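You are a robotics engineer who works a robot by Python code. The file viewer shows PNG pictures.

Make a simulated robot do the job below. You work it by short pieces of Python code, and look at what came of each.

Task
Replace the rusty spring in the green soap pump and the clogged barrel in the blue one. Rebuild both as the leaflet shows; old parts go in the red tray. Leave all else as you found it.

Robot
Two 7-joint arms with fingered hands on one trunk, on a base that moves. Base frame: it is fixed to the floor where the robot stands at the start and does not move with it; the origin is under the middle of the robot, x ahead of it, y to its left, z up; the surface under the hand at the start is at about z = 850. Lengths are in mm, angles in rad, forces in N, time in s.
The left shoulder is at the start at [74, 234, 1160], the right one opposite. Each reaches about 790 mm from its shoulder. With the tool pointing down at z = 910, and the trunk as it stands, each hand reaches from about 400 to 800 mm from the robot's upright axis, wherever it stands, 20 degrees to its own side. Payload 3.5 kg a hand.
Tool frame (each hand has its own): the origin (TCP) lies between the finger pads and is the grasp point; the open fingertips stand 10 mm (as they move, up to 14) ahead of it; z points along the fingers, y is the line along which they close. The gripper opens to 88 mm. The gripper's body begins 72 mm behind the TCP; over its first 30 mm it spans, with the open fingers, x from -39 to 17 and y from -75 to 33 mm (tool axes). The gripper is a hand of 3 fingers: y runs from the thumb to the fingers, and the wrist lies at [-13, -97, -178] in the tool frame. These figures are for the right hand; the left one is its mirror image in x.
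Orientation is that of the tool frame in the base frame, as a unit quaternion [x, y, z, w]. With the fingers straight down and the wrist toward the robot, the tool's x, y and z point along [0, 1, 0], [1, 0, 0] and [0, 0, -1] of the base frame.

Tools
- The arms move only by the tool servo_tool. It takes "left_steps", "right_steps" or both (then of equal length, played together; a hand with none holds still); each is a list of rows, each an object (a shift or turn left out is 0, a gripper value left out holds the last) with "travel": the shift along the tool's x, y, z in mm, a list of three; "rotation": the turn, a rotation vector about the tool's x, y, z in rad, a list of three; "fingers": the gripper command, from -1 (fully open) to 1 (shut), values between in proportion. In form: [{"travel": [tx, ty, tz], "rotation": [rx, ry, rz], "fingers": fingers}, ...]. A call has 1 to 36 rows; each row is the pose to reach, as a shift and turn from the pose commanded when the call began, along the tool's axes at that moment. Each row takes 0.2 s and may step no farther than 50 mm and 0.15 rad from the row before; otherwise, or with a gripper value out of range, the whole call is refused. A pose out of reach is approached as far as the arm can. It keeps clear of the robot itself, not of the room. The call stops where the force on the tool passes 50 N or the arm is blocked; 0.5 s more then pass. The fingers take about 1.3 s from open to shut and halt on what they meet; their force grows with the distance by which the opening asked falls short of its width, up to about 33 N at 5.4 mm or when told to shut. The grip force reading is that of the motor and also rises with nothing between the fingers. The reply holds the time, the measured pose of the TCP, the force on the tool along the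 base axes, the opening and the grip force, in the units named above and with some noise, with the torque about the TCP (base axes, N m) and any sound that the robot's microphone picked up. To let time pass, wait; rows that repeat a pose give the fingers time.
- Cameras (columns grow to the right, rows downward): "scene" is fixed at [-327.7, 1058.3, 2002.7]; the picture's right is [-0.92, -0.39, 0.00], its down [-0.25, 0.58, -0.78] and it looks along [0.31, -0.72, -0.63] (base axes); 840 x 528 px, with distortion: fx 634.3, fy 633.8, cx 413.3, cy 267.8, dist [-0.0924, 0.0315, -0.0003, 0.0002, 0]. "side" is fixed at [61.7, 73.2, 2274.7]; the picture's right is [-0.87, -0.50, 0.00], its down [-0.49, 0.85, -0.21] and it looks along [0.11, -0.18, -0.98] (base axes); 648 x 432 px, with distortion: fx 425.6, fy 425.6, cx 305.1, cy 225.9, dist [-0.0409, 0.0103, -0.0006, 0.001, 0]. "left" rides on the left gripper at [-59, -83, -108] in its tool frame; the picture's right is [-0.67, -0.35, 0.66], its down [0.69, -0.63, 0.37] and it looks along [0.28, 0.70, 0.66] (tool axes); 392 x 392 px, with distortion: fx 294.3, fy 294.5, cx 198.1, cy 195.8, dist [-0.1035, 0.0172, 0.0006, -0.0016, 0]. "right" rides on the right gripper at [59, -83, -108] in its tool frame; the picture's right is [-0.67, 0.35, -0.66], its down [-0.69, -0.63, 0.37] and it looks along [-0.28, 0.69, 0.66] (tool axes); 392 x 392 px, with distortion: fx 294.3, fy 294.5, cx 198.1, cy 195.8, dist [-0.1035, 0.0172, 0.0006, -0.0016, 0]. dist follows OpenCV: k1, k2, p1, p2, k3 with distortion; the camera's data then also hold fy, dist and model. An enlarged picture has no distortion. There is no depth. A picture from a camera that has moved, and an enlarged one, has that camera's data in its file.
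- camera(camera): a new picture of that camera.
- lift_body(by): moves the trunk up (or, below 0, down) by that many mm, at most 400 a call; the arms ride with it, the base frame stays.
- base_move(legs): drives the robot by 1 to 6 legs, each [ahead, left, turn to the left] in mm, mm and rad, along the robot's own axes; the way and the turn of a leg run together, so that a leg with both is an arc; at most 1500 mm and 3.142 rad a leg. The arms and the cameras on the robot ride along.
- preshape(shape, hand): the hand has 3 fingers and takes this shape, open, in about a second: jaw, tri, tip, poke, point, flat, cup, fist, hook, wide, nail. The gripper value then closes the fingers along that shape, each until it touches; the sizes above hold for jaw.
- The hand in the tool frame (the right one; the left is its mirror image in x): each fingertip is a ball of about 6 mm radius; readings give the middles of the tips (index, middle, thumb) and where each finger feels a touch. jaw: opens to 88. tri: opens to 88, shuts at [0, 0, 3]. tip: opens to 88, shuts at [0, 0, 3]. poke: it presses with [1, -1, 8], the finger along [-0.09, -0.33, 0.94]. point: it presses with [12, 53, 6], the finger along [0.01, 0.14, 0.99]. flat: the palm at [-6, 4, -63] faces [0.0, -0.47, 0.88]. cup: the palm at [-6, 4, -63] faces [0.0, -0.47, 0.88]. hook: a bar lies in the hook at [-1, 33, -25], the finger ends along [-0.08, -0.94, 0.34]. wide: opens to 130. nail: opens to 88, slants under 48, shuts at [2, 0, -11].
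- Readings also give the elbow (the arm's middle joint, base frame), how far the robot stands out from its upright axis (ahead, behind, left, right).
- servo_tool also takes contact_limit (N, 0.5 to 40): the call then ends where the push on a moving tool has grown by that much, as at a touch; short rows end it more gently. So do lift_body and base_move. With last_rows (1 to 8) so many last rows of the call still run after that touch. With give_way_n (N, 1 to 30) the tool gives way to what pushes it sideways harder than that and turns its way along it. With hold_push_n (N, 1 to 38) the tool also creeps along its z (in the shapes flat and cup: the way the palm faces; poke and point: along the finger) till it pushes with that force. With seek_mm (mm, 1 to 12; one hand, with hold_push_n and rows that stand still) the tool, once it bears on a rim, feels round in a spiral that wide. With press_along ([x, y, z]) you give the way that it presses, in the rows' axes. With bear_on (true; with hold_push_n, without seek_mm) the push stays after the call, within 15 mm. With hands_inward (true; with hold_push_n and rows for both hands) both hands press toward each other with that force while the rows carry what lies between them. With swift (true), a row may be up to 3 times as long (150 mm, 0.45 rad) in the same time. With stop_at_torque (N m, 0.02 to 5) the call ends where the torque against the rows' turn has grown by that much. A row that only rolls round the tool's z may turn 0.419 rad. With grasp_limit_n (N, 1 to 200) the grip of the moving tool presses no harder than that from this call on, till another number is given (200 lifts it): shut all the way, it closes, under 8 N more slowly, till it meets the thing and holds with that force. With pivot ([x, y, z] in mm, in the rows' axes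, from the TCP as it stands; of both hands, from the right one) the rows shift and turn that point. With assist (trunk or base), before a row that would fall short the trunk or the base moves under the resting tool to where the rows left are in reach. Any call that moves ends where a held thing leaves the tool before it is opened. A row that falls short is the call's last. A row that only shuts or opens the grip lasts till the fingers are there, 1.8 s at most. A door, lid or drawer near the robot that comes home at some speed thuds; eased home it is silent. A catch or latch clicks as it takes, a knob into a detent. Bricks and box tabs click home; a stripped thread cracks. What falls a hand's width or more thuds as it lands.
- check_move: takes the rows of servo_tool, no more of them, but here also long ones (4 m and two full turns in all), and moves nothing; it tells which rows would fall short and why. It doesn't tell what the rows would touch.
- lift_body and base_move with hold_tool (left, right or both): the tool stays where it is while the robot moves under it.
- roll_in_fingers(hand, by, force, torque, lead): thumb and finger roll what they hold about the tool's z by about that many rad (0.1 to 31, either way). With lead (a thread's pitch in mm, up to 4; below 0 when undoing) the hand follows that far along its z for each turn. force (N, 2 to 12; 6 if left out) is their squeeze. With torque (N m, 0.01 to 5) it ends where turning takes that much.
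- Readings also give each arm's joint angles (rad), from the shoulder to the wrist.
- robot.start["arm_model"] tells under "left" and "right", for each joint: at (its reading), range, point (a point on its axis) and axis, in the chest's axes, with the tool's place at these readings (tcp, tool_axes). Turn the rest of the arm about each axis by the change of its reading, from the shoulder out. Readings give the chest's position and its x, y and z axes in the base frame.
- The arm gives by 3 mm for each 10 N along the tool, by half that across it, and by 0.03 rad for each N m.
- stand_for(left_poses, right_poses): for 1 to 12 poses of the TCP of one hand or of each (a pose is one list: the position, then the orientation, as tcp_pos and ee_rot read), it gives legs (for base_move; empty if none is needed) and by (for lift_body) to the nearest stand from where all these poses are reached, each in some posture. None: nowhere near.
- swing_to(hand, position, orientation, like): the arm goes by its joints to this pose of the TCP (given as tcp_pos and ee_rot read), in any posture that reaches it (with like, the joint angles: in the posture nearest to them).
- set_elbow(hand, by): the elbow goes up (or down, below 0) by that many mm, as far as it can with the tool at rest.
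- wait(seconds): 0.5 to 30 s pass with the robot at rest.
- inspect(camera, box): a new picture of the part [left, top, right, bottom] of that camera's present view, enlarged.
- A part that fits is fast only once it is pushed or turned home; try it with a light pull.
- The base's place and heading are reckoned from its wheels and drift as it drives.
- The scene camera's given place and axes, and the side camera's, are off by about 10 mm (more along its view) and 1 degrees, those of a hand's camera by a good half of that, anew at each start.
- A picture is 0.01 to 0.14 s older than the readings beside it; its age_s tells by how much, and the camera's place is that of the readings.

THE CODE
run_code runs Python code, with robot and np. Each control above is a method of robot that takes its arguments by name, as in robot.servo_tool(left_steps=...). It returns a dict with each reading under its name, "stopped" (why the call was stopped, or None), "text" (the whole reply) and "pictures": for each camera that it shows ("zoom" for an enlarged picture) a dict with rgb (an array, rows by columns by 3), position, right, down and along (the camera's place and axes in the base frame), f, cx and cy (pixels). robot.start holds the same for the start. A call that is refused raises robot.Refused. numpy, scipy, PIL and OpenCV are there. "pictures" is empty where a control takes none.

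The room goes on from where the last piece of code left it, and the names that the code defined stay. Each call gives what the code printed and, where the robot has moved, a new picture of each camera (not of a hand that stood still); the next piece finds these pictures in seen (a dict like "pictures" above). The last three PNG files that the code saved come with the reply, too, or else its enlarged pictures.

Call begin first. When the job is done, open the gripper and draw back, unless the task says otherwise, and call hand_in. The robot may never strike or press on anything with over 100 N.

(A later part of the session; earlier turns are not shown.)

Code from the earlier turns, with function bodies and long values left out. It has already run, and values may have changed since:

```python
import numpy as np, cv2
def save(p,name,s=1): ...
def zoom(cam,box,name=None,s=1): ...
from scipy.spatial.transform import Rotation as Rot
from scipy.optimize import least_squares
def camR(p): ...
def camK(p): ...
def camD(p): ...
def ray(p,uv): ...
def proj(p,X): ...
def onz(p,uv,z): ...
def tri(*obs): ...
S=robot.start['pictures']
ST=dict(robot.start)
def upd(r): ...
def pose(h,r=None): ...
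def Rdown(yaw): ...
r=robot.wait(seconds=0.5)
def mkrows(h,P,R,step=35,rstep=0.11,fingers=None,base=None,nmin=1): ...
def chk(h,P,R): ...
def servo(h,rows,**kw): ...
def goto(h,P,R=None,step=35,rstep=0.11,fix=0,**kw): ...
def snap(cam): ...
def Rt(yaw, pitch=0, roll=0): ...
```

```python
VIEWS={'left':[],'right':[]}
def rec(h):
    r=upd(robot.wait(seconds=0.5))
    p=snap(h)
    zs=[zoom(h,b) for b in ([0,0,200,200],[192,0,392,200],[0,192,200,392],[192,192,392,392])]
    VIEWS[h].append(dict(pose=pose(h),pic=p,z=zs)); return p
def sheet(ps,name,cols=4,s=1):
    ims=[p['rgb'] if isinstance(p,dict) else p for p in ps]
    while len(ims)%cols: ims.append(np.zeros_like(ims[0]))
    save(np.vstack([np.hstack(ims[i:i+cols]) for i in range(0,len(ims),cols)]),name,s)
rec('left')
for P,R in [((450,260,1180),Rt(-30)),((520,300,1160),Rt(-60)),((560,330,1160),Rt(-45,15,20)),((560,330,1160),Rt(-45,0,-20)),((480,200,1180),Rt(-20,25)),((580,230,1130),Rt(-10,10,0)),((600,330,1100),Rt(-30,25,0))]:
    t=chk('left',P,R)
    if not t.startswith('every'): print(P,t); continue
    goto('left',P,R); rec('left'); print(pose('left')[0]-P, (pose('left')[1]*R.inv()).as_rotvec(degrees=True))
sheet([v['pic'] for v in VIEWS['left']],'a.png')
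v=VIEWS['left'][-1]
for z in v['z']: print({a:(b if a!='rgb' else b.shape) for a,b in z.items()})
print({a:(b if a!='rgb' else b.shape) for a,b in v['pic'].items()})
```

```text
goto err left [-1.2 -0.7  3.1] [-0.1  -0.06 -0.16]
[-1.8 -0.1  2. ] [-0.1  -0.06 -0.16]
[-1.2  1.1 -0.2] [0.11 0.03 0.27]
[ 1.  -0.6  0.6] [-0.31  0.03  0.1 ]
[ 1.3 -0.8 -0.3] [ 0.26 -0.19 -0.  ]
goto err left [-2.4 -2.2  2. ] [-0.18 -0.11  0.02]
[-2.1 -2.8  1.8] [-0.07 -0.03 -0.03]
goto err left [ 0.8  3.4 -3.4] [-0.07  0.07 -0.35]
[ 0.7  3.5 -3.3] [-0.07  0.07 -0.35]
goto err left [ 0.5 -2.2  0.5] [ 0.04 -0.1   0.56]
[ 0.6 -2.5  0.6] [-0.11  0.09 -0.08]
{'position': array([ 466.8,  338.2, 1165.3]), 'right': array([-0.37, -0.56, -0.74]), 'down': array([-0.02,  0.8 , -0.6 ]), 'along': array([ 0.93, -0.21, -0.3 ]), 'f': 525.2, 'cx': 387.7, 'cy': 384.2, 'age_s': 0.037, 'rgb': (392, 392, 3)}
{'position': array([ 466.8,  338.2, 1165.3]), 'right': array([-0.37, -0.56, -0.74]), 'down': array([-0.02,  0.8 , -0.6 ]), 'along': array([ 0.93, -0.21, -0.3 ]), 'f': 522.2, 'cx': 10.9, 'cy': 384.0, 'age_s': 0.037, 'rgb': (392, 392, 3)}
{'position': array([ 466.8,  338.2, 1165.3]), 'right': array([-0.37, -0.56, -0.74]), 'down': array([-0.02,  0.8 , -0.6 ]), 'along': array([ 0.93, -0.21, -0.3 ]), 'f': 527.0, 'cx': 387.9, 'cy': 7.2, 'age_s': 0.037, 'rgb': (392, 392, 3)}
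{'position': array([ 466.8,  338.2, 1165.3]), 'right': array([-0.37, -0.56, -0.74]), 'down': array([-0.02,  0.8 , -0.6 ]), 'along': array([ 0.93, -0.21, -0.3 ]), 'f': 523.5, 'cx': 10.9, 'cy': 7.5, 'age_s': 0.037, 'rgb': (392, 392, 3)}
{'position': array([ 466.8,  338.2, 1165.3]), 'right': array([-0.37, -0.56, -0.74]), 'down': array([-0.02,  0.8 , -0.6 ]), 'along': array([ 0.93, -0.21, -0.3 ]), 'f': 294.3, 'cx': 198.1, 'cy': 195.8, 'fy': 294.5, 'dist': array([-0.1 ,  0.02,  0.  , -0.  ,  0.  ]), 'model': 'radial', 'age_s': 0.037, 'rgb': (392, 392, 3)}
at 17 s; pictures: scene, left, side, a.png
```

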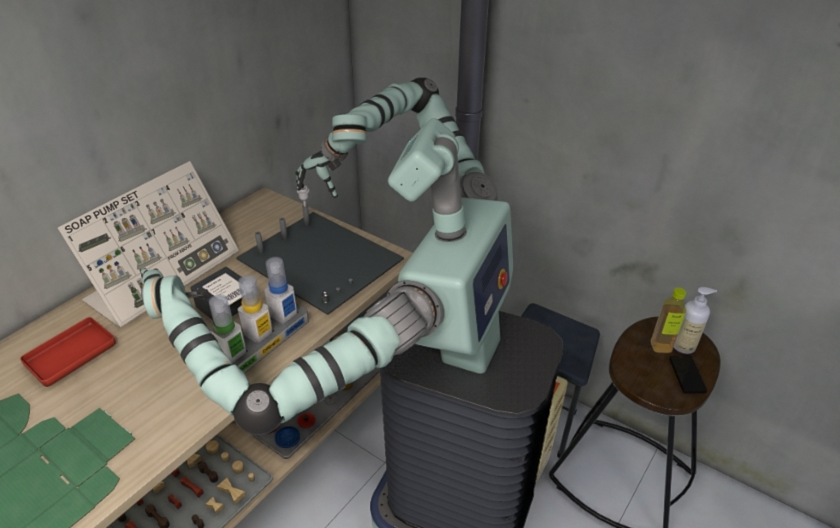

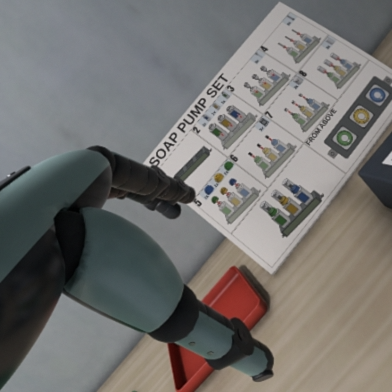

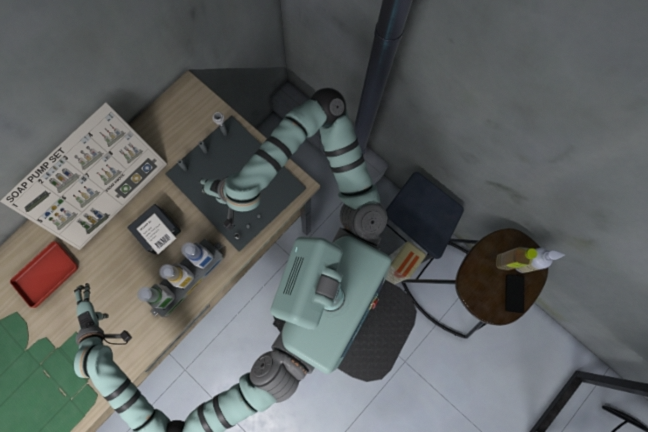

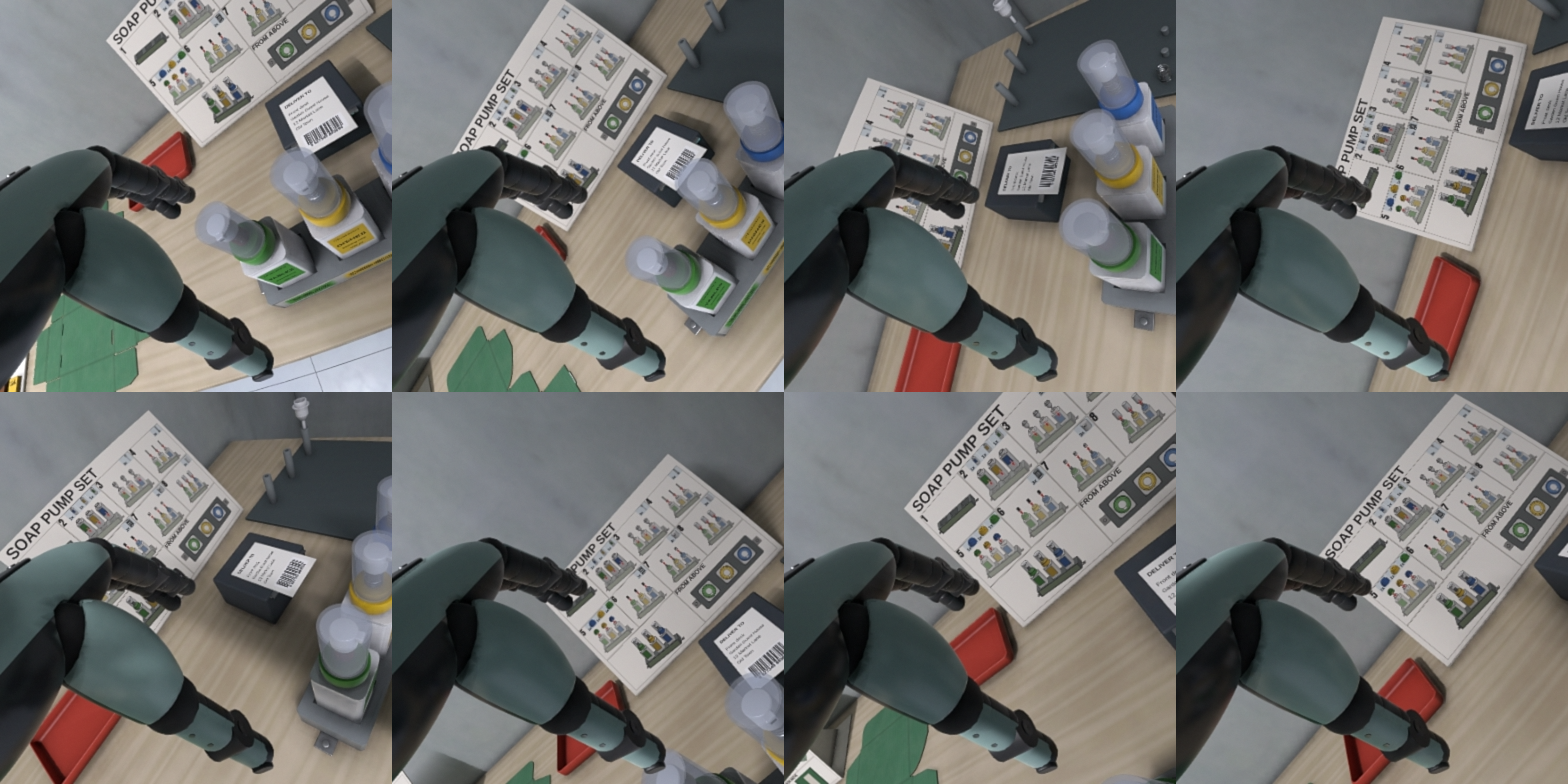

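```python
rec('right')
for P,R in [((480,-50,1150),Rt(30)),((520,-100,1130),Rt(48)),((560,-130,1130),Rt(45,0,-20)),((480,-60,1150),Rt(20,25)),((560,-100,1100),Rt(25,15,15)),((600,-20,1110),Rt(10,5,0)),((600,-150,1050),Rt(35,20,0)),((470,30,1150),Rt(10,-10,0)),((420,20,1130),Rt(20,10,0))]:
    t=chk('right',P,R)
    if not t.startswith('every'): print(P,t); continue
    goto('right',P,R); rec('right'); print(pose('right')[0]-P, (pose('right')[1]*R.inv()).as_rotvec(degrees=True))
sheet([v['pic'] for v in VIEWS['right']],'a.png')
```

```text
goto err right [-1.  -2.3  0.7] [-0.21 -0.14 -0.  ]
[-0.9 -2.4  0.8] [-0.21 -0.14 -0.  ]
(520, -100, 1130) right hand would fall short: row 2 (row 2: joint 7 at its end (1 is at the shoulder); short by 23.0 mm and 0.122 rad; another posture of the arm reaches the last pose; with assist the robot looks for a place from which the rows are in reach)
right fingertips at the last pose, as now bent (base frame): [[549.0, -59.0, 1128.0], [560.0, -68.0, 1127.0], [487.0, -136.0, 1129.0]]
(560, -130, 1130) right hand would fall short: row 2 (row 2: joint 7 at its end (1 is at the shoulder); short by 12.0 mm and 0.052 rad; another posture of the arm reaches the last pose; with assist the robot looks for a place from which the rows are in reach)
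right fingertips at the last pose, as now bent (base frame): [[592.0, -92.0, 1126.0], [602.0, -100.0, 1130.0], [525.0, -165.0, 1129.0]]
[0.2 1.1 0.1] [ 0.2  -0.18  0.3 ]
goto err right [ 0.5 -1.  -4.6] [ 0.21  0.33 -0.64]
[ 0.8 -0.7 -4.1] [ 0.21  0.33 -0.64]
goto err right [1.1 1.  4.3] [-0.27 -0.23  0.3 ]
[-0.5  0.5  4.1] [-0.27 -0.23  0.3 ]
[-0.6 -0.9 -0.8] [-0.12 -0.01 -0.18]
goto err right [-1.7 -0.9  3.1] [0.45 0.38 0.14]
[-2.1 -1.5  2. ] [0.37 0.3  0.15]
[ 1.7  0.2 -0.5] [-0.27 -0.09  0.08]
at 33 s; pictures: scene, right, side, a.png
```

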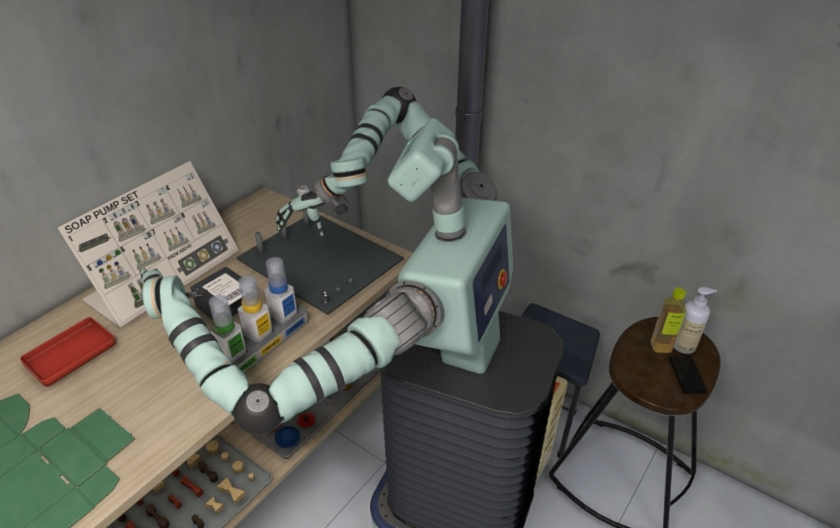

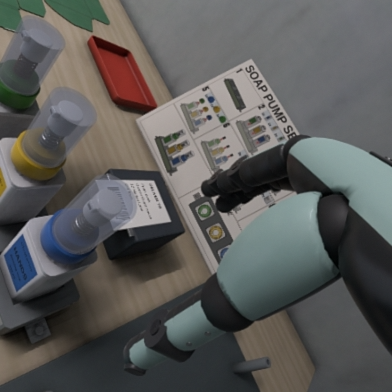

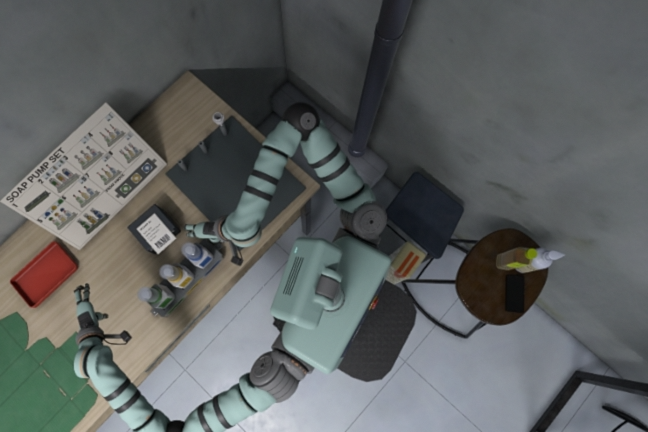

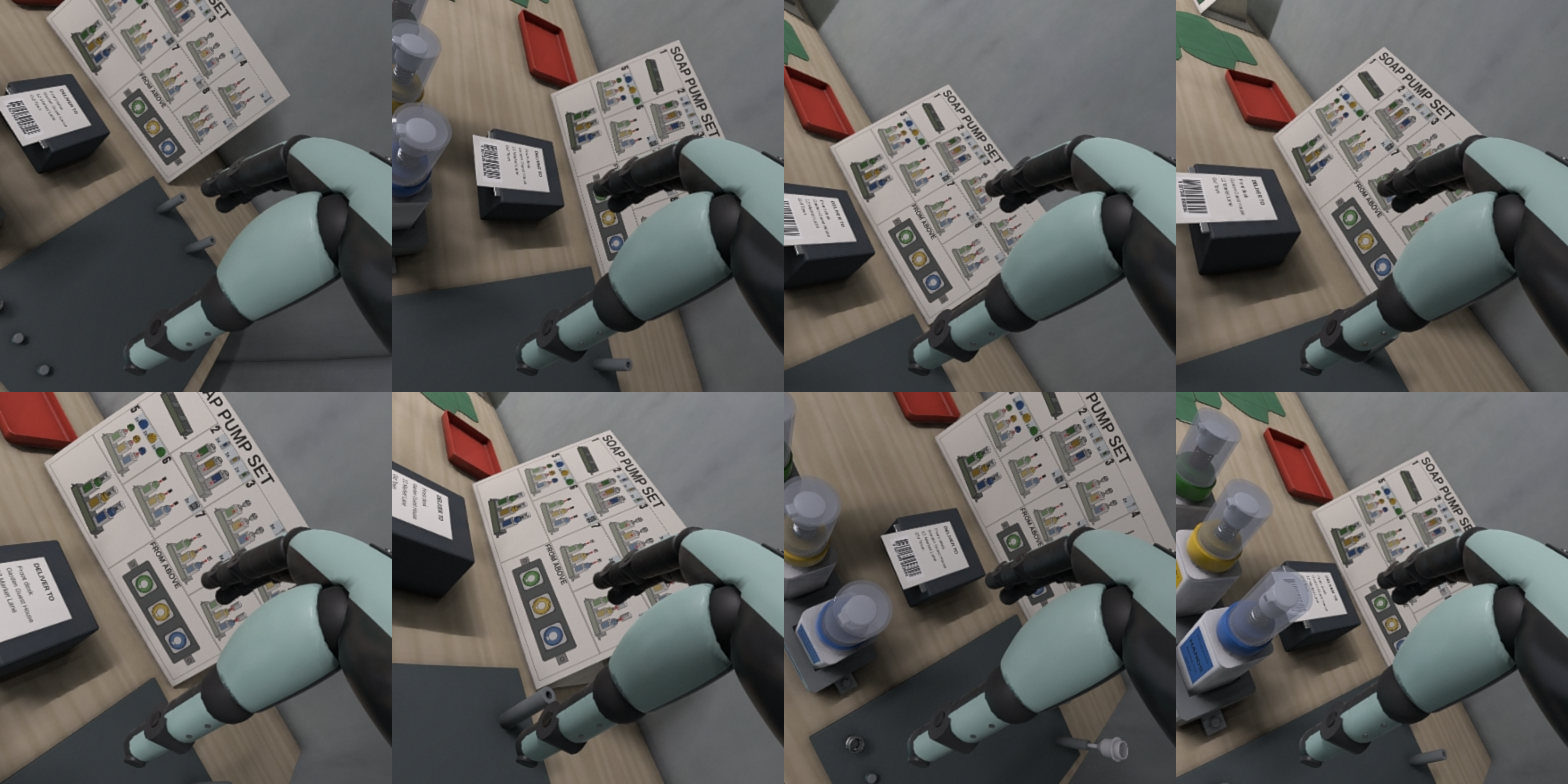

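```python
FIX={'scene':[], 'side':[]}
for b in ([50,150,150,250],[130,150,240,260],[70,230,180,330],[160,230,260,330],[200,250,320,380]): FIX['scene'].append(zoom('scene',b))
for b in ([0,140,100,250],[60,95,170,200],[50,160,160,255],[120,195,230,320]): FIX['side'].append(zoom('side',b))
sift=cv2.SIFT_create(contrastThreshold=0.02)
maskL=np.full((392,392),255,np.uint8)
cv2.fillPoly(maskL,[np.array([(0,160),(60,140),(110,138),(200,185),(200,210),(175,228),(160,225),(195,285),(250,310),(282,360),(275,390),(240,385),(150,350),(90,325),(65,305),(10,392),(0,392)],np.int32)],0)
maskR=np.full((392,392),255,np.uint8)
cv2.fillPoly(maskR,[np.array([(392,145),(330,128),(285,128),(195,178),(195,200),(220,220),(240,215),(205,275),(150,308),(115,350),(120,380),(160,378),(250,335),(330,295),(385,365),(392,365)],np.int32)],0)
MASK={'left':maskL,'right':maskR}
FE=[] # per view: cam, pos, R, normalized pts, desc, f
def feats(cam,zs,pic=None):
    N=[];D=[]
    for z in zs:
        g=cv2.cvtColor(z['rgb'],cv2.COLOR_RGB2GRAY)
        kp,de=sift.detectAndCompute(g,None)
        if de is None: continue
        uv=np.array([k.pt for k in kp])-0.25
        n=np.c_[(uv[:,0]-z['cx'])/z['f'],(uv[:,1]-z['cy'])/z['f']]
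        ok=np.ones(len(n),bool)
        if pic is not None:
            q,_=cv2.projectPoints(np.c_[n,np.ones(len(n))],np.zeros(3),np.zeros(3),camK(pic),camD(pic)); q=np.clip(q[:,0,:],0,391).astype(int)
            ok=MASK[cam][q[:,1],q[:,0]]>0
        de=np.sqrt(de/de.sum(1,keepdims=True))
        N.append(n[ok]);D.append(de[ok])
    z=zs[0]
    return dict(cam=cam,pos=np.array(z['position'],float),R=camR(z),n=np.vstack(N),d=np.vstack(D).astype(np.float32),f=z['f'])
for h in ('left','right'):
    for v in VIEWS[h]: FE.append(feats(h,v['z'],v['pic']))
for c in FIX: FE.append(feats(c,FIX[c]))
print([len(f['n']) for f in FE])
def dirs(f,idx): 
    d=np.c_[f['n'][idx],np.ones(len(idx))]@f['R']; return d/np.linalg.norm(d,axis=1,keepdims=True)
bf=cv2.BFMatcher()
PAIRS=[]
for i in range(len(FE)):
    for j in range(i+1,len(FE)):
        a,b=FE[i],FE[j]
        m=bf.knnMatch(a['d'],b['d'],k=2)
        m=[(x.queryIdx,x.trainIdx) for x,y in m if x.distance<0.72*y.distance]
        if len(m)<15: continue
        m=np.array(m)
        E,inl=cv2.findEssentialMat(a['n'][m[:,0]],b['n'][m[:,1]],np.eye(3),cv2.RANSAC,0.999,1.0/520)
        if inl is None: continue
        m=m[inl[:,0]>0]
        da,db=dirs(a,m[:,0]),dirs(b,m[:,1]); t=b['pos']-a['pos']
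        nn=np.cross(da,db); dist=np.abs(nn@t)/np.linalg.norm(nn,axis=1)
        m=m[dist<35]
        if len(m)>=12: PAIRS.append((i,j,m))
print(len(PAIRS),sum(len(m) for _,_,m in PAIRS))
print([(i,j,len(m)) for i,j,m in PAIRS])
```

```text
[1235, 1315, 731, 1120, 989, 1097, 1177, 1382, 1116, 760, 1032, 942, 1105, 919, 1123, 910, 4764, 3664]
150 23785
[(0, 1, 139), (0, 2, 40), (0, 3, 142), (0, 4, 82), (0, 5, 166), (0, 6, 202), (0, 7, 137), (0, 8, 109), (0, 9, 146), (0, 10, 192), (0, 11, 161), (0, 12, 173), (0, 13, 151), (0, 14, 131), (0, 15, 174), (0, 16, 75), (0, 17, 71), (1, 2, 118), (1, 3, 233), (1, 4, 232), (1, 5, 228), (1, 6, 200), (1, 7, 206), (1, 8, 198), (1, 9, 142), (1, 10, 199), (1, 11, 180), (1, 12, 175), (1, 13, 158), (1, 14, 191), (1, 15, 115), (1, 16, 178), (1, 17, 123), (2, 3, 62), (2, 4, 119), (2, 5, 65), (2, 6, 24), (2, 7, 58), (2, 8, 57), (2, 9, 14), (2, 10, 38), (2, 12, 19), (2, 14, 25), (2, 16, 86), (2, 17, 55), (3, 4, 169), (3, 5, 293), (3, 6, 218), (3, 7, 303), (3, 8, 227), (3, 9, 135), (3, 10, 228), (3, 11, 156), (3, 12, 208), (3, 13, 134), (3, 14, 203), (3, 15, 135), (3, 16, 185), (3, 17, 159), (4, 5, 137), (4, 6, 118), (4, 7, 152), (4, 8, 129), (4, 9, 91), (4, 10, 121), (4, 11, 115), (4, 12, 151), (4, 13, 100), (4, 14, 168), (4, 15, 66), (4, 16, 158), (4, 17, 97), (5, 6, 229), (5, 7, 250), (5, 8, 220), (5, 9, 141), (5, 10, 261), (5, 11, 162), (5, 12, 192), (5, 13, 149), (5, 14, 166), (5, 15, 169), (5, 16, 166), (5, 17, 140), (6, 7, 245), (6, 8, 190), (6, 9, 162), (6, 10, 193), (6, 11, 192), (6, 12, 265), (6, 13, 152), (6, 14, 208), (6, 15, 137), (6, 16, 170), (6, 17, 141), (7, 8, 250), (7, 9, 159), (7, 10, 230), (7, 11, 165), (7, 12, 267), (7, 13, 136), (7, 14, 225), (7, 15, 168), (7, 16, 214), (7, 17, 206), (8, 9, 137), (8, 10, 185), (8, 11, 134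), (8, 12, 206), (8, 13, 101), (8, 14, 219), (8, 15, 88), (8, 16, 165), (8, 17, 184), (9, 10, 208), (9, 11, 218), (9, 12, 173), (9, 13, 152), (9, 14, 193), (9, 15, 181), (9, 16, 93), (9, 17, 75), (10, 11, 281), (10, 12, 217), (10, 13, 232), (10, 14, 181), (10, 15, 222), (10, 16, 130), (10, 17, 77), (11, 12, 172), (11, 13, 294), (11, 14, 172), (11, 15, 175), (11, 16, 87), (11, 17, 45), (12, 13, 173), (12, 14, 258), (12, 15, 147), (12, 16, 228), (12, 17, 143), (13, 14, 112), (13, 15, 135), (13, 16, 80), (13, 17, 23), (14, 15, 108), (14, 16, 172), (14, 17, 150), (15, 16, 89), (15, 17, 57), (16, 17, 448)]
at 33 s; pictures: 175_zoom.png, 176_zoom.png, 177_zoom.png
```

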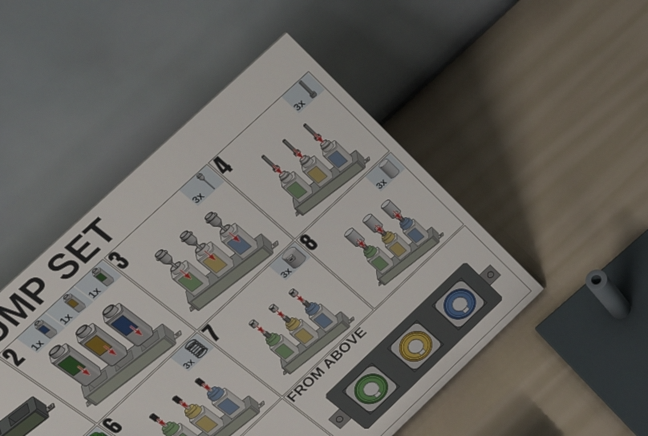

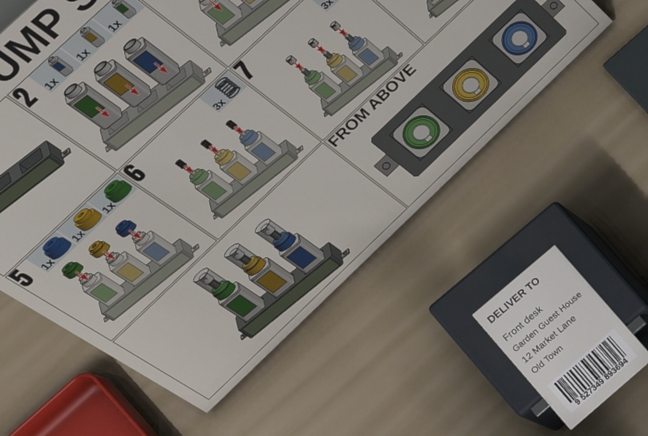

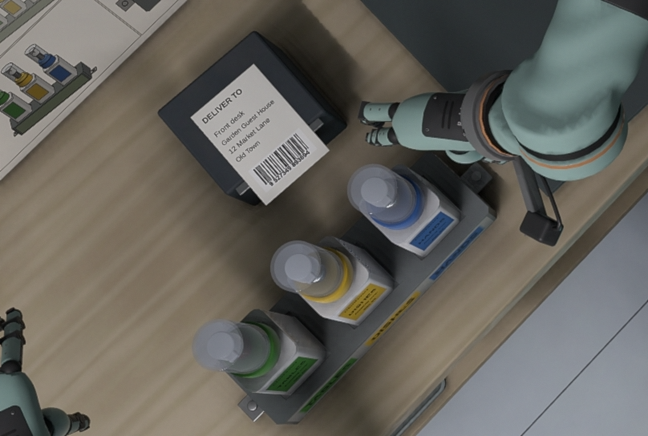

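```python
par={}
def find(x):
    while par.setdefault(x,x)!=x:
        par[x]=par[par[x]]; x=par[x]
    return x
for i,j,m in PAIRS:
    for a,b in m: par[find((i,a))]=find((j,b))
from collections import defaultdict
T=defaultdict(list)
for x in list(par): T[find(x)].append(x)
tracks=[]
for t in T.values():
    d=defaultdict(list)
    for i,a in t: d[i].append(FE[i]['n'][a])
    ob=[(i,np.mean(v,0)) for i,v in d.items() if np.ptp(np.array(v),axis=0).max()*FE[i]['f']<2.0]
    if len(ob)>=3: tracks.append(ob)
print(len(tracks))
oi=np.array([i for t in tracks for i,_ in t]); on=np.array([n for t in tracks for _,n in t]); ot=np.array([k for k,t in enumerate(tracks) for _ in t])
CAMS=['left','right','scene','side']; ci=np.array([CAMS.index(f['cam']) for f in FE]); nv=len(FE)
P0=np.array([f['pos'] for f in FE]); R0=np.array([f['R'] for f in FE]); fo=np.array([f['f'] for f in FE])
def poses(x):
    c=x[:24].reshape(4,6); v=x[24:].reshape(nv,6)
    d=c[ci]+v
    R=Rot.from_rotvec(d[:,:3]*1e-3).as_matrix()@R0
    P=P0+np.einsum('nji,nj->ni',R0,d[:,3:])
    return P,R
def solve_pts(P,R,w):
    d=np.einsum('nji,nj->ni',R[oi],np.c_[on,np.ones(len(on))]); d/=np.linalg.norm(d,axis=1,keepdims=True)
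    M=(np.eye(3)-d[:,:,None]*d[:,None,:])*w[:,None,None]
    A=np.zeros((len(tracks),3,3));b=np.zeros((len(tracks),3))
    np.add.at(A,ot,M);np.add.at(b,ot,np.einsum('nij,nj->ni',M,P[oi]))
    return np.linalg.solve(A+1e-9*np.eye(3),b[:,:,None])[:,:,0]
def rep(x,w):
    P,R=poses(x); X=solve_pts(P,R,w*wd)
    Xc=np.einsum('nij,nj->ni',R[oi],X[ot]-P[oi])
    return (Xc[:,:2]/Xc[:,2:]-on)*fo[oi][:,None],X,Xc
wd=np.where(ci[oi]<2,(520/500.)**2,(fo[oi]/1500.)**2)
sig=np.r_[np.tile([10,10,10,6,6,6],2),np.tile([17,17,17,10,10,15],2),np.concatenate([[1,1,1,.3,.3,.3] if c<2 else [.01]*6 for c in ci])]
x=np.zeros(24+6*nv); w=np.ones(len(oi))
for it,th in enumerate([20,8,3,1.5,1,0.7,0.7]):
    f=lambda x: np.r_[(rep(x,w)[0]*np.sqrt(w)[:,None]).ravel()/0.8,x/sig]
    s=least_squares(f,x,max_nfev=4,x_scale=sig); x=s.x
    e,X,Xc=rep(x,w); en=np.linalg.norm(e,axis=1); w=1/(1+(en/th)**2)**2
    print(it,np.median(en),(en<1).mean())
print(x[:24].reshape(4,6)); print(x[24:].reshape(nv,6))
C=np.linalg.inv(s.jac.T@s.jac); print(np.sqrt(np.diag(C))[:24].reshape(4,6))
```

```text
1153
0 3.7596646546601167 0.06664815329075256
1 0.4895626523804396 0.7324354346014996
2 0.2556803393839569 0.8131074701471813
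3 0.2282945917678187 0.8385170785892807
4 0.21586986560048305 0.8518467092474312
5 0.20657082753119155 0.8530963621216329
6 0.1986134216490889 0.8503193557345182
[[ -5.81  -3.96   6.84  -2.82  -2.15  -2.53]
 [ -2.97  -6.37 -12.26   1.51  -0.3   -1.27]
 [-10.96   4.42   5.52   0.79  -0.32  -5.71]
 [ -3.74  10.46  -1.35  -0.23   1.13  -5.83]]
[[-1.18 -0.95  0.65  0.1  -0.22 -0.15]
 [ 0.6   1.05  0.66  0.04  0.33 -0.56]
 [-0.47 -0.09 -0.19 -0.04 -0.11  0.1 ]
 [ 0.26 -0.66 -0.25  0.11 -0.    0.18]
 [ 0.53 -0.83  0.53  0.12  0.07  0.13]
 [ 1.72  1.95 -0.77 -0.48  0.33  0.05]
 [-1.15  0.01 -0.81  0.03 -0.31  0.33]
 [-0.38 -0.52  0.25  0.12 -0.1  -0.09]
 [ 1.14  0.3  -0.73  0.01  0.02  0.11]
 [-2.03  0.05 -0.41 -0.12 -0.19 -0.3 ]
 [ 0.55  1.77 -0.27 -0.26  0.12 -0.09]
 [ 0.35 -0.22  1.07 -0.08  0.01  0.28]
 [-0.71 -0.97  0.98  0.26 -0.06 -0.03]
 [-0.42 -0.08 -0.25 -0.05 -0.07 -0.16]
 [ 0.34 -0.98 -0.52  0.25  0.03  0.13]
 [ 0.77  0.07  0.01  0.    0.15  0.05]
 [-0.    0.    0.    0.   -0.   -0.  ]
 [-0.    0.   -0.   -0.    0.   -0.  ]]
[[0.98 1.08 1.07 0.52 0.57 0.55]
 [1.13 0.99 1.09 0.58 0.54 0.56]
 [1.16 1.37 1.2  2.43 2.26 2.11]
 [1.4  1.44 1.12 1.97 2.11 1.84]]
at 33 s; pictures: none, as the robot has not moved
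```

```python
CAL={c:x[6*i:6*i+6].copy() for i,c in enumerate(CAMS)}
BAX=X.copy(); BAtracks=tracks
def fixp(cam,p):
    if p.get('fixed'): return p
    q=dict(p); R=camR(p); d=CAL[cam]
    Rn=Rot.from_rotvec(d[:3]*1e-3).as_matrix()@R
    q['position']=np.array(p['position'],float)+R.T@d[3:]; q['right'],q['down'],q['along']=Rn; q['fixed']=True; q['cam']=cam
    return q
def upright(p,X,half,N=600,up=(0,0,1)):
    o=np.array(p['position']); a=np.array(X,float)-o; D=np.linalg.norm(a); a/=D
    r=np.cross(a,up); r/=np.linalg.norm(r); dn=np.cross(a,r)
    q=dict(position=o,right=r,down=dn,along=a,f=N/2*D/half,cx=(N-1)/2,cy=(N-1)/2,fixed=True,cam=p.get('cam'))
    u,v=np.meshgrid(np.arange(N),np.arange(N))
    d=((u.ravel()-q['cx'])/q['f'])[:,None]*r+((v.ravel()-q['cy'])/q['f'])[:,None]*dn+a
    uv=proj(p,o+d*100).astype(np.float32).reshape(N,N,2)
    q['rgb']=cv2.remap(p['rgb'],uv[...,0],uv[...,1],cv2.INTER_CUBIC); return q
def look(cam,X,half,N=600,up=(0,0,1)):
    p=fixp(cam,snap(cam)); X=np.array(X,float); uv=proj(p,X); D=np.linalg.norm(X-p['position'])
    H,W=p['rgb'].shape[:2]
    a=(X-p['position'])/D; r=np.cross(a,up); r/=np.linalg.norm(r); dn=np.cross(a,r)
    cs=proj(p,[X+half*(i*r+j*dn) for i in(-1,1) for j in(-1,1)])
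    k=0.85 if cam in('left','right') else 1.0
    lo=uv+(cs.min(0)-uv)*k; hi=uv+(cs.max(0)-uv)*k
    box=[max(0,lo[0]),max(0,lo[1]),min(W,hi[0]+1),min(H,hi[1]+1)]
    if box[2]-box[0]<8 or box[3]-box[1]<8: print('not in view',cam,uv); return upright(p,X,half,N,up)
    z=fixp(cam,zoom(cam,box))
    q=upright(z,X,half,N,up); q['src']=z
    b=upright(p,X,half,N,up); m=(q['rgb'].sum(2)==0).astype(np.uint8); m=cv2.dilate(m,np.ones((5,5),np.uint8))>0
    q['rgb'][m]=b['rgb'][m]
    return q
def grid(p,step=50,gain=1.0):
    im=np.clip(p['rgb'].astype(float)*gain,0,255).astype(np.uint8).copy(); H,W=im.shape[:2]
    for u in range(0,W,step):
        cv2.line(im,(u,0),(u,6),(255,255,0),1); cv2.line(im,(u,H-6),(u,H),(255,255,0),1)
        if u%(2*step)==0: cv2.putText(im,str(u),(u+2,18),0,0.4,(255,255,0),1)
    for v in range(0,H,step):
        cv2.line(im,(0,v),(6,v),(255,255,0),1); cv2.line(im,(W-6,v),(W,v),(255,255,0),1)
        if v%(2*step)==0 and v: cv2.putText(im,str(v),(8,v+4),0,0.4,(255,255,0),1)
    return im
def circ(c,r,n=48,axis=None):
    t=np.linspace(0,2*np.pi,n+1); P=np.c_[r*np.cos(t),r*np.sin(t),0*t]
    if axis is not None: P=Rot.align_vectors([axis],[[0,0,1]])[0].apply(P)
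    return np.array(c,float)+P
def draw(im,p,P,col=(255,0,0),dots=False):
    uv=np.atleast_2d(proj(p,P))
    if dots:
        for u in uv: cv2.circle(im,tuple((u*16).astype(int).tolist()),16,col,-1,cv2.LINE_AA,4)
    else: cv2.polylines(im,[(uv*16).astype(np.int32)],False,col,1,cv2.LINE_AA,4)
    return im
for h in VIEWS:
    for v in VIEWS[h]:
        v['pic']=fixp(h,v['pic']); v['z']=[fixp(h,z) for z in v['z']]
Bc=np.array([460,75,990.])
L=[look('right',Bc,75),look('scene',Bc,75),look('side',Bc,75)]
sheet([grid(p,gain=1.2) for p in L],'a.png',3)
```

```text
at 33 s; pictures: a.png
```

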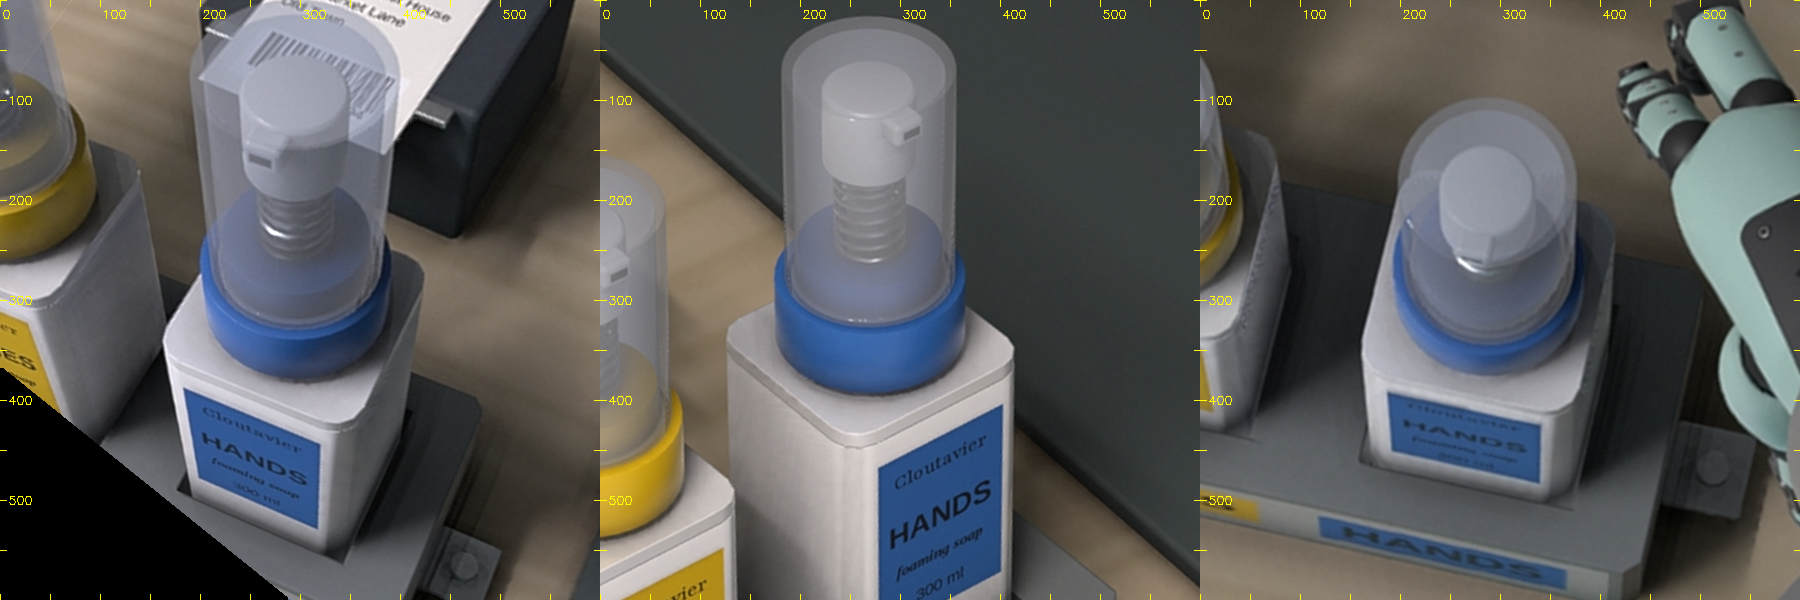

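```python
print('head top',tri((L[0],(294,96)),(L[1],(268,90)),(L[2],(286,190))))
print('cap top',tri((L[1],(269,74)),(L[2],(287,186))))
print('nozzle',tri((L[0],(259,159)),(L[1],(311,133)),(L[2],(276,261))))
print('label TL',tri((L[0],(184,388)),(L[1],(279,461)),(L[2],(187,391))))
print('label TR',tri((L[0],(321,430)),(L[1],(403,404)),(L[2],(342,424))))
LB=L
Gc=np.array([510,243,990.])
L=[look('scene',Gc,75),look('side',Gc,75),upright(VIEWS['left'][0]['z'][3],Gc,75)]
sheet([grid(p,gain=1.2) for p in L],'a.png',3)
```

```text
head top (array([ 467.62,   77.96, 1053.62]), array([0.19, 0.11, 0.28]))
cap top (array([ 467.06,   77.99, 1058.8 ]), array([0.05, 0.05]))
nozzle (array([ 451.24,   81.22, 1050.59]), array([0.58, 0.34, 0.69]))
label TL (array([443.79, 103.1 , 963.86]), array([0.57, 0.36, 0.46]))
label TR (array([436.33,  64.49, 963.04]), array([2.51, 1.55, 1.01]))
at 33 s; pictures: a.png
```

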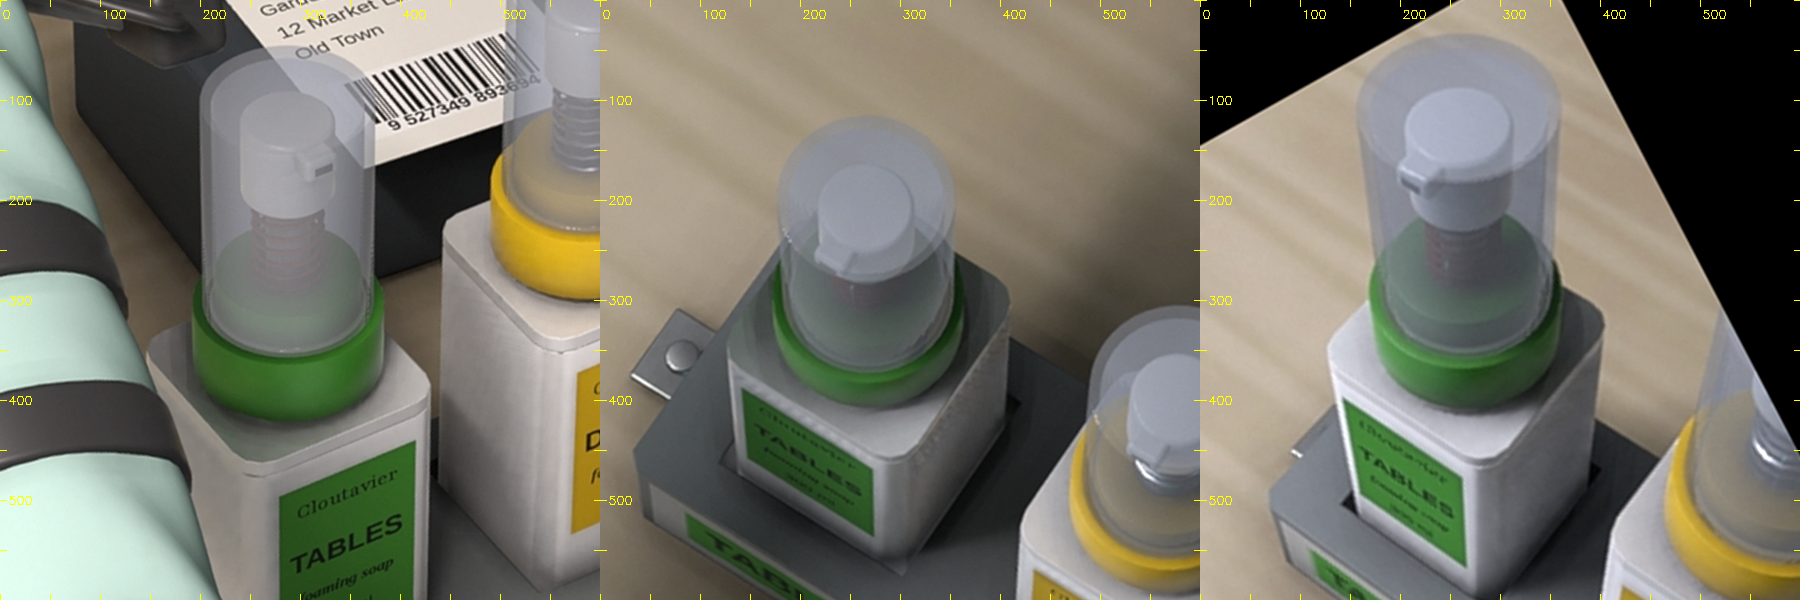

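```python
from scipy.ndimage import map_coordinates, gaussian_filter
LG=L
print('G head top',tri((L[0],(287,124)),(L[1],(266,210)),(L[2],(257,127))))
print('G nozzle',tri((L[0],(323,171)),(L[2],(210,185))))
def frame(q):
    a=np.array([q.get('tx',0)*1e-3,q.get('ty',0)*1e-3,1.]); a/=np.linalg.norm(a)
    return np.array([q['x'],q['y'],q['z']],float),a
def val(q,e): return eval(e,{},q) if isinstance(e,str) else e
def prim_pts(q,pr,p,n=24):
    c,a=frame(q); o=np.array(p['position'])-c; w=o-a*(o@a); D=np.linalg.norm(w); e1=w/D; e2=np.cross(a,e1)
    r=val(q,pr[1]); al=np.arccos(min(0.999,r/D))
    if pr[0] in('sil','silL','silR'):
        z=np.linspace(val(q,pr[2]),val(q,pr[3]),n//2); P=[];Tn=[]
        for s in {'sil':(-1,1),'silL':(-1,),'silR':(1,)}[pr[0]]:
            P.append(c+z[:,None]*a+r*(np.cos(al)*e1+s*np.sin(al)*e2)); Tn.append(np.tile(a*s,(len(z),1)))
        return np.vstack(P),np.vstack(Tn)
    z=val(q,pr[2]); k=pr[3]
    t={'front':lambda:np.linspace(-al,al,n)*0.97,'back':lambda:np.pi+np.linspace(-1,1,n)*(np.pi-al)*0.97,'full':lambda:np.linspace(0,2*np.pi,2*n,endpoint=False)}[k]() if isinstance(k,str) else np.radians(np.linspace(k[0],k[1],n))
    return c+z*a+r*(np.cos(t)[:,None]*e1+np.sin(t)[:,None]*e2), -np.sin(t)[:,None]*e1+np.cos(t)[:,None]*e2
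def efit(q,views,free,wins=(2.0,1.2,0.8,0.5),prior=None,verbose=True,gmin=0.8):
    # views: list of (picture, primitives); wins in mm
    q=dict(q); q0=dict(q); prior=prior or {}
    ims=[gaussian_filter(p['rgb'].astype(np.float32),(1.2,1.2,0)) for p,_ in views]
    for win in wins:
        OB=[]
        for (p,prs),im in zip(views,ims):
            sc=p['f']/np.linalg.norm(frame(q)[0]-p['position'])
            for pr in prs:
                P,Tn=prim_pts(q,pr,p); uv=proj(p,P); t=proj(p,P+0.05*Tn)-uv; t/=np.linalg.norm(t,axis=1,keepdims=True)+1e-12; nn=np.c_[-t[:,1],t[:,0]]
                s=np.arange(-win*sc-1,win*sc+1.01,0.25); prof=0
                for dt in (-2,0,2):
                    pts=uv[:,None,:]+s[None,:,None]*nn[:,None,:]+dt*t[:,None,:]
                    prof=prof+np.stack([map_coordinates(im[...,ch],[pts[...,1],pts[...,0]],order=1,mode='nearest') for ch in range(3)],-1)/3
                g=np.linalg.norm(prof[:,8:]-prof[:,:-8],axis=2)/2; ss=s[4:-4]
                k=g.argmax(1); gm=g.max(1); ok=(k>0)&(k<len(ss)-1)&(gm>gmin)
                w=ok*np.sqrt(np.minimum(gm,6)/6)
                OB.append((p,pr,uv+ss[k][:,None]*nn,nn,w,sc))
        def res(x):
            qq=dict(q); qq.update(zip(free,x))
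            return np.concatenate([((proj(p,prim_pts(qq,pr,p)[0])-tg)*nn).sum(1)*w/sc for p,pr,tg,nn,w,sc in OB]+[[(qq[k]-q0[k])/prior.get(k,10)*0.15 for k in free]])
        s=least_squares(res,[q[k] for k in free],loss='cauchy',f_scale=max(0.12,win/5),diff_step=None)
        q.update(zip(free,s.x))
    if verbose: print({k:round(float(q[k]),2) for k in free},'med',round(float(np.median(np.abs(s.fun[np.abs(s.fun)>0]))),3))
    return q
def overlay(q,views,gain=1.2,col=(255,0,0)):
    out=[]
    for p,prs in views:
        im=grid(p,gain=gain)
        for pr in prs: draw(im,p,prim_pts(q,pr,p)[0],col,dots=True)
        out.append(im)
    return out
PUMP=[('sil','rc',-60,-5),('arc','rc',0,'back'),('arc','rh','zh','back'),('sil','rh','zhb+1','zh-2'),('arc','rh','zhb','front'),('arc','rk','zkb','front'),('sil','rk','zkb+1','zkb+15'),('arc','rc','zcb','front')]
qB=dict(x=467.3,y=78,z=1059,tx=0,ty=0,rc=21,rh=11,zh=-5,zhb=-28,rk=23.5,zkb=-88,zcb=-68)
qG=dict(qB,x=512,y=245)
sheet(overlay(qB,[(p,PUMP) for p in LB])+overlay(qG,[(p,PUMP) for p in LG]),'a.png',3)
```

```text
G head top (array([ 506.39,  250.71, 1053.19]), array([0.03, 0.47, 0.46]))
G nozzle (array([ 490.07,  254.46, 1050.19]), array([0.07, 0.07]))
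at 33 s; pictures: a.png
```

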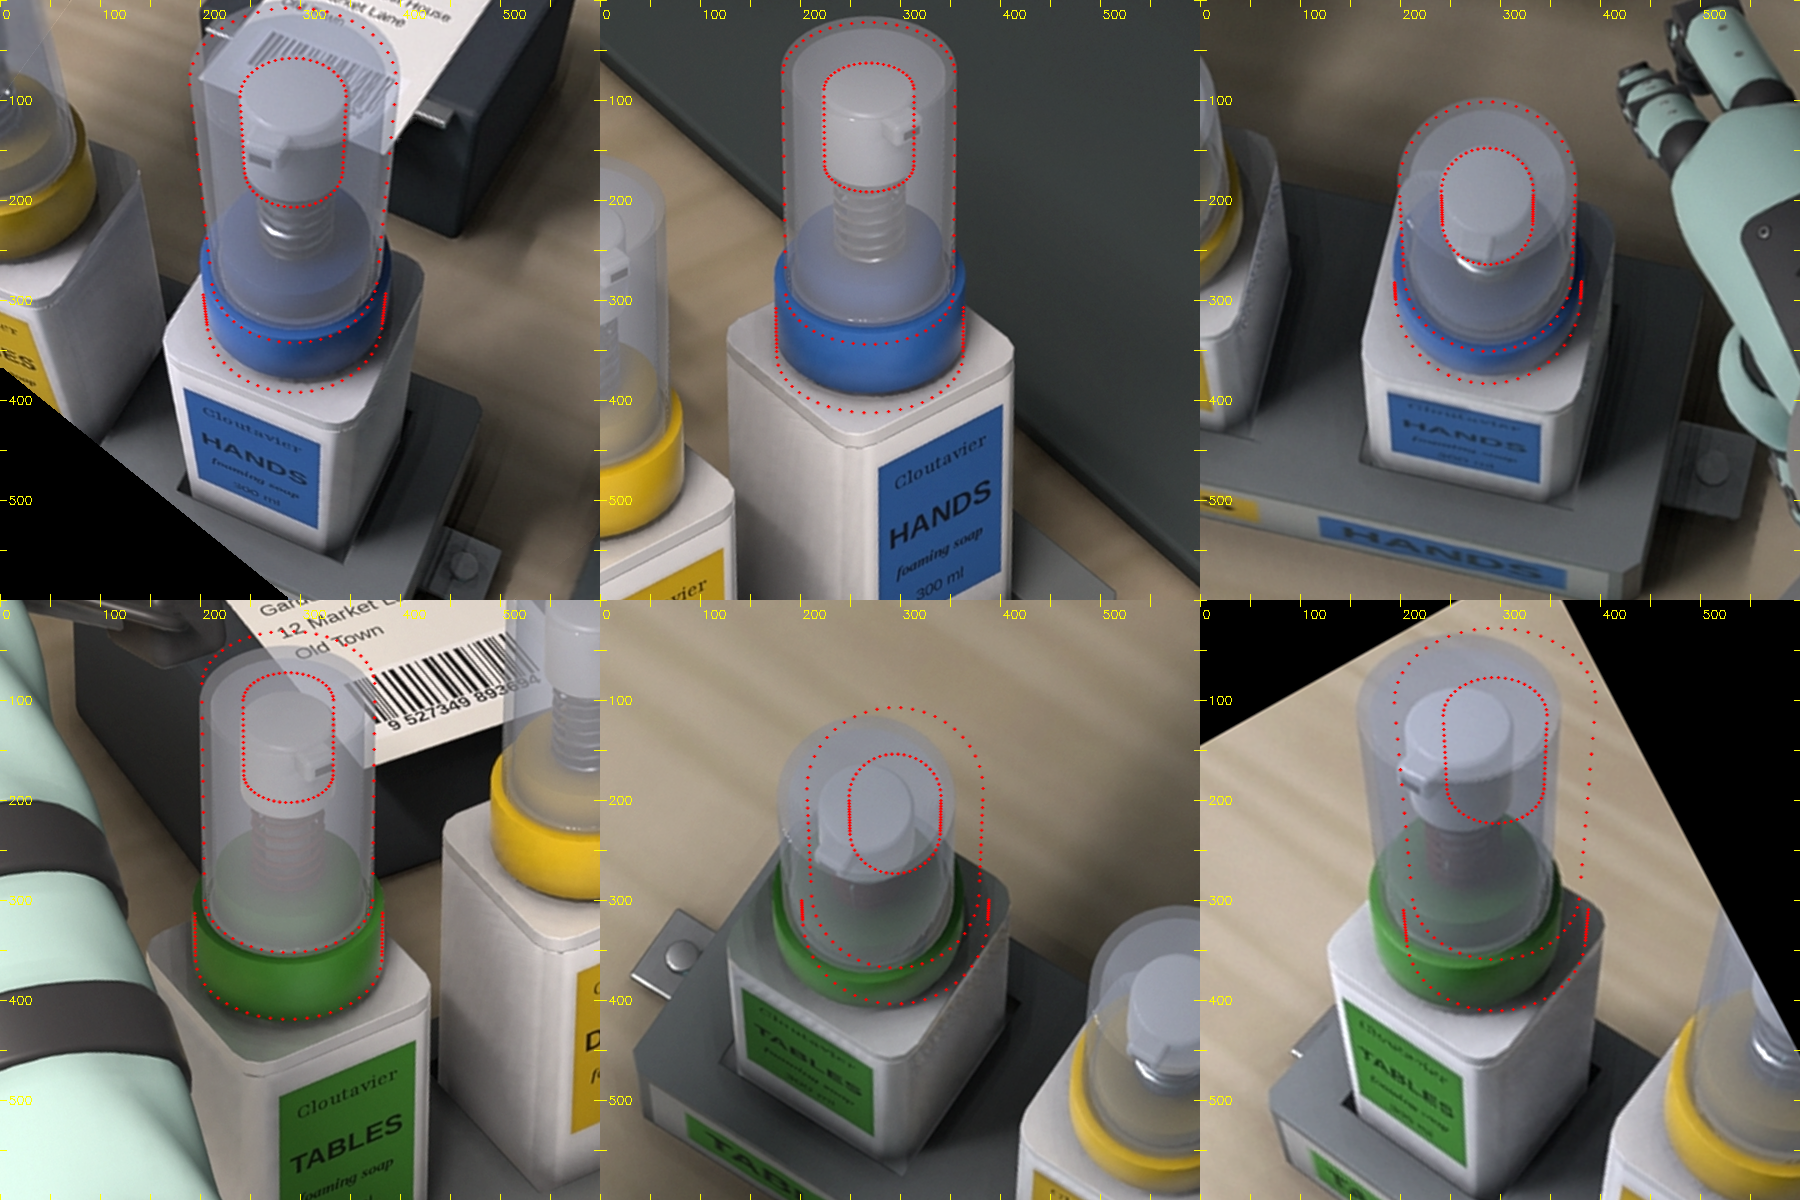

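```python
qB=dict(x=467.3,y=78,z=1059.5,tx=0,ty=0,rc=21.5,rh=11.3,zh=-6,zhb=-26.5,rk=23.7,zkb=-82,zcb=-61)
PUMP=[('sil','rc',-50,-5),('arc','rc',0,'back'),('arc','rh','zh','back'),('sil','rh','zhb+1','zh-2'),('arc','rh','zhb','front'),('arc','rk','zkb','front'),('sil','rk','zkb+1','zkb+15'),('arc','rc','zcb','front')]
fr=['x','y','z','rc','rh','zh','zhb','rk','zkb','zcb']
qB=efit(qB,[(p,PUMP) for p in LB],fr,wins=(1.2,.8,.5))
qG=efit(dict(qB,x=506.4,y=250.7),[(p,PUMP) for p in LG],fr,wins=(1.2,.8,.5))
sheet(overlay(qB,[(p,PUMP) for p in LB])+overlay(qG,[(p,PUMP) for p in LG]),'a.png',3)
Sp=np.array([403,-48,865.]); Nb=np.array([652,-352,935.])
L=[look('scene',Sp+[-10,-45,0],70),look('side',Sp+[-10,-45,0],70),upright(VIEWS['right'][6]['z'][2],Sp+[-10,-45,0],70),look('scene',Nb,90),look('side',Nb,90),upright(VIEWS['right'][6]['z'][3],Nb,90)]
sheet([grid(p,gain=1.5) for p in L],'b.png',3)
```

```text
{'x': 467.59, 'y': 77.8, 'z': 1060.44, 'rc': 21.27, 'rh': 11.49, 'zh': -6.57, 'zhb': -27.52, 'rk': 23.57, 'zkb': -84.23, 'zcb': -63.9} med 0.118
{'x': 506.54, 'y': 250.52, 'z': 1060.43, 'rc': 21.26, 'rh': 11.51, 'zh': -6.63, 'zhb': -27.62, 'rk': 23.84, 'zkb': -82.91, 'zcb': -64.0} med 0.121
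at 33 s; pictures: a.png, b.png
```

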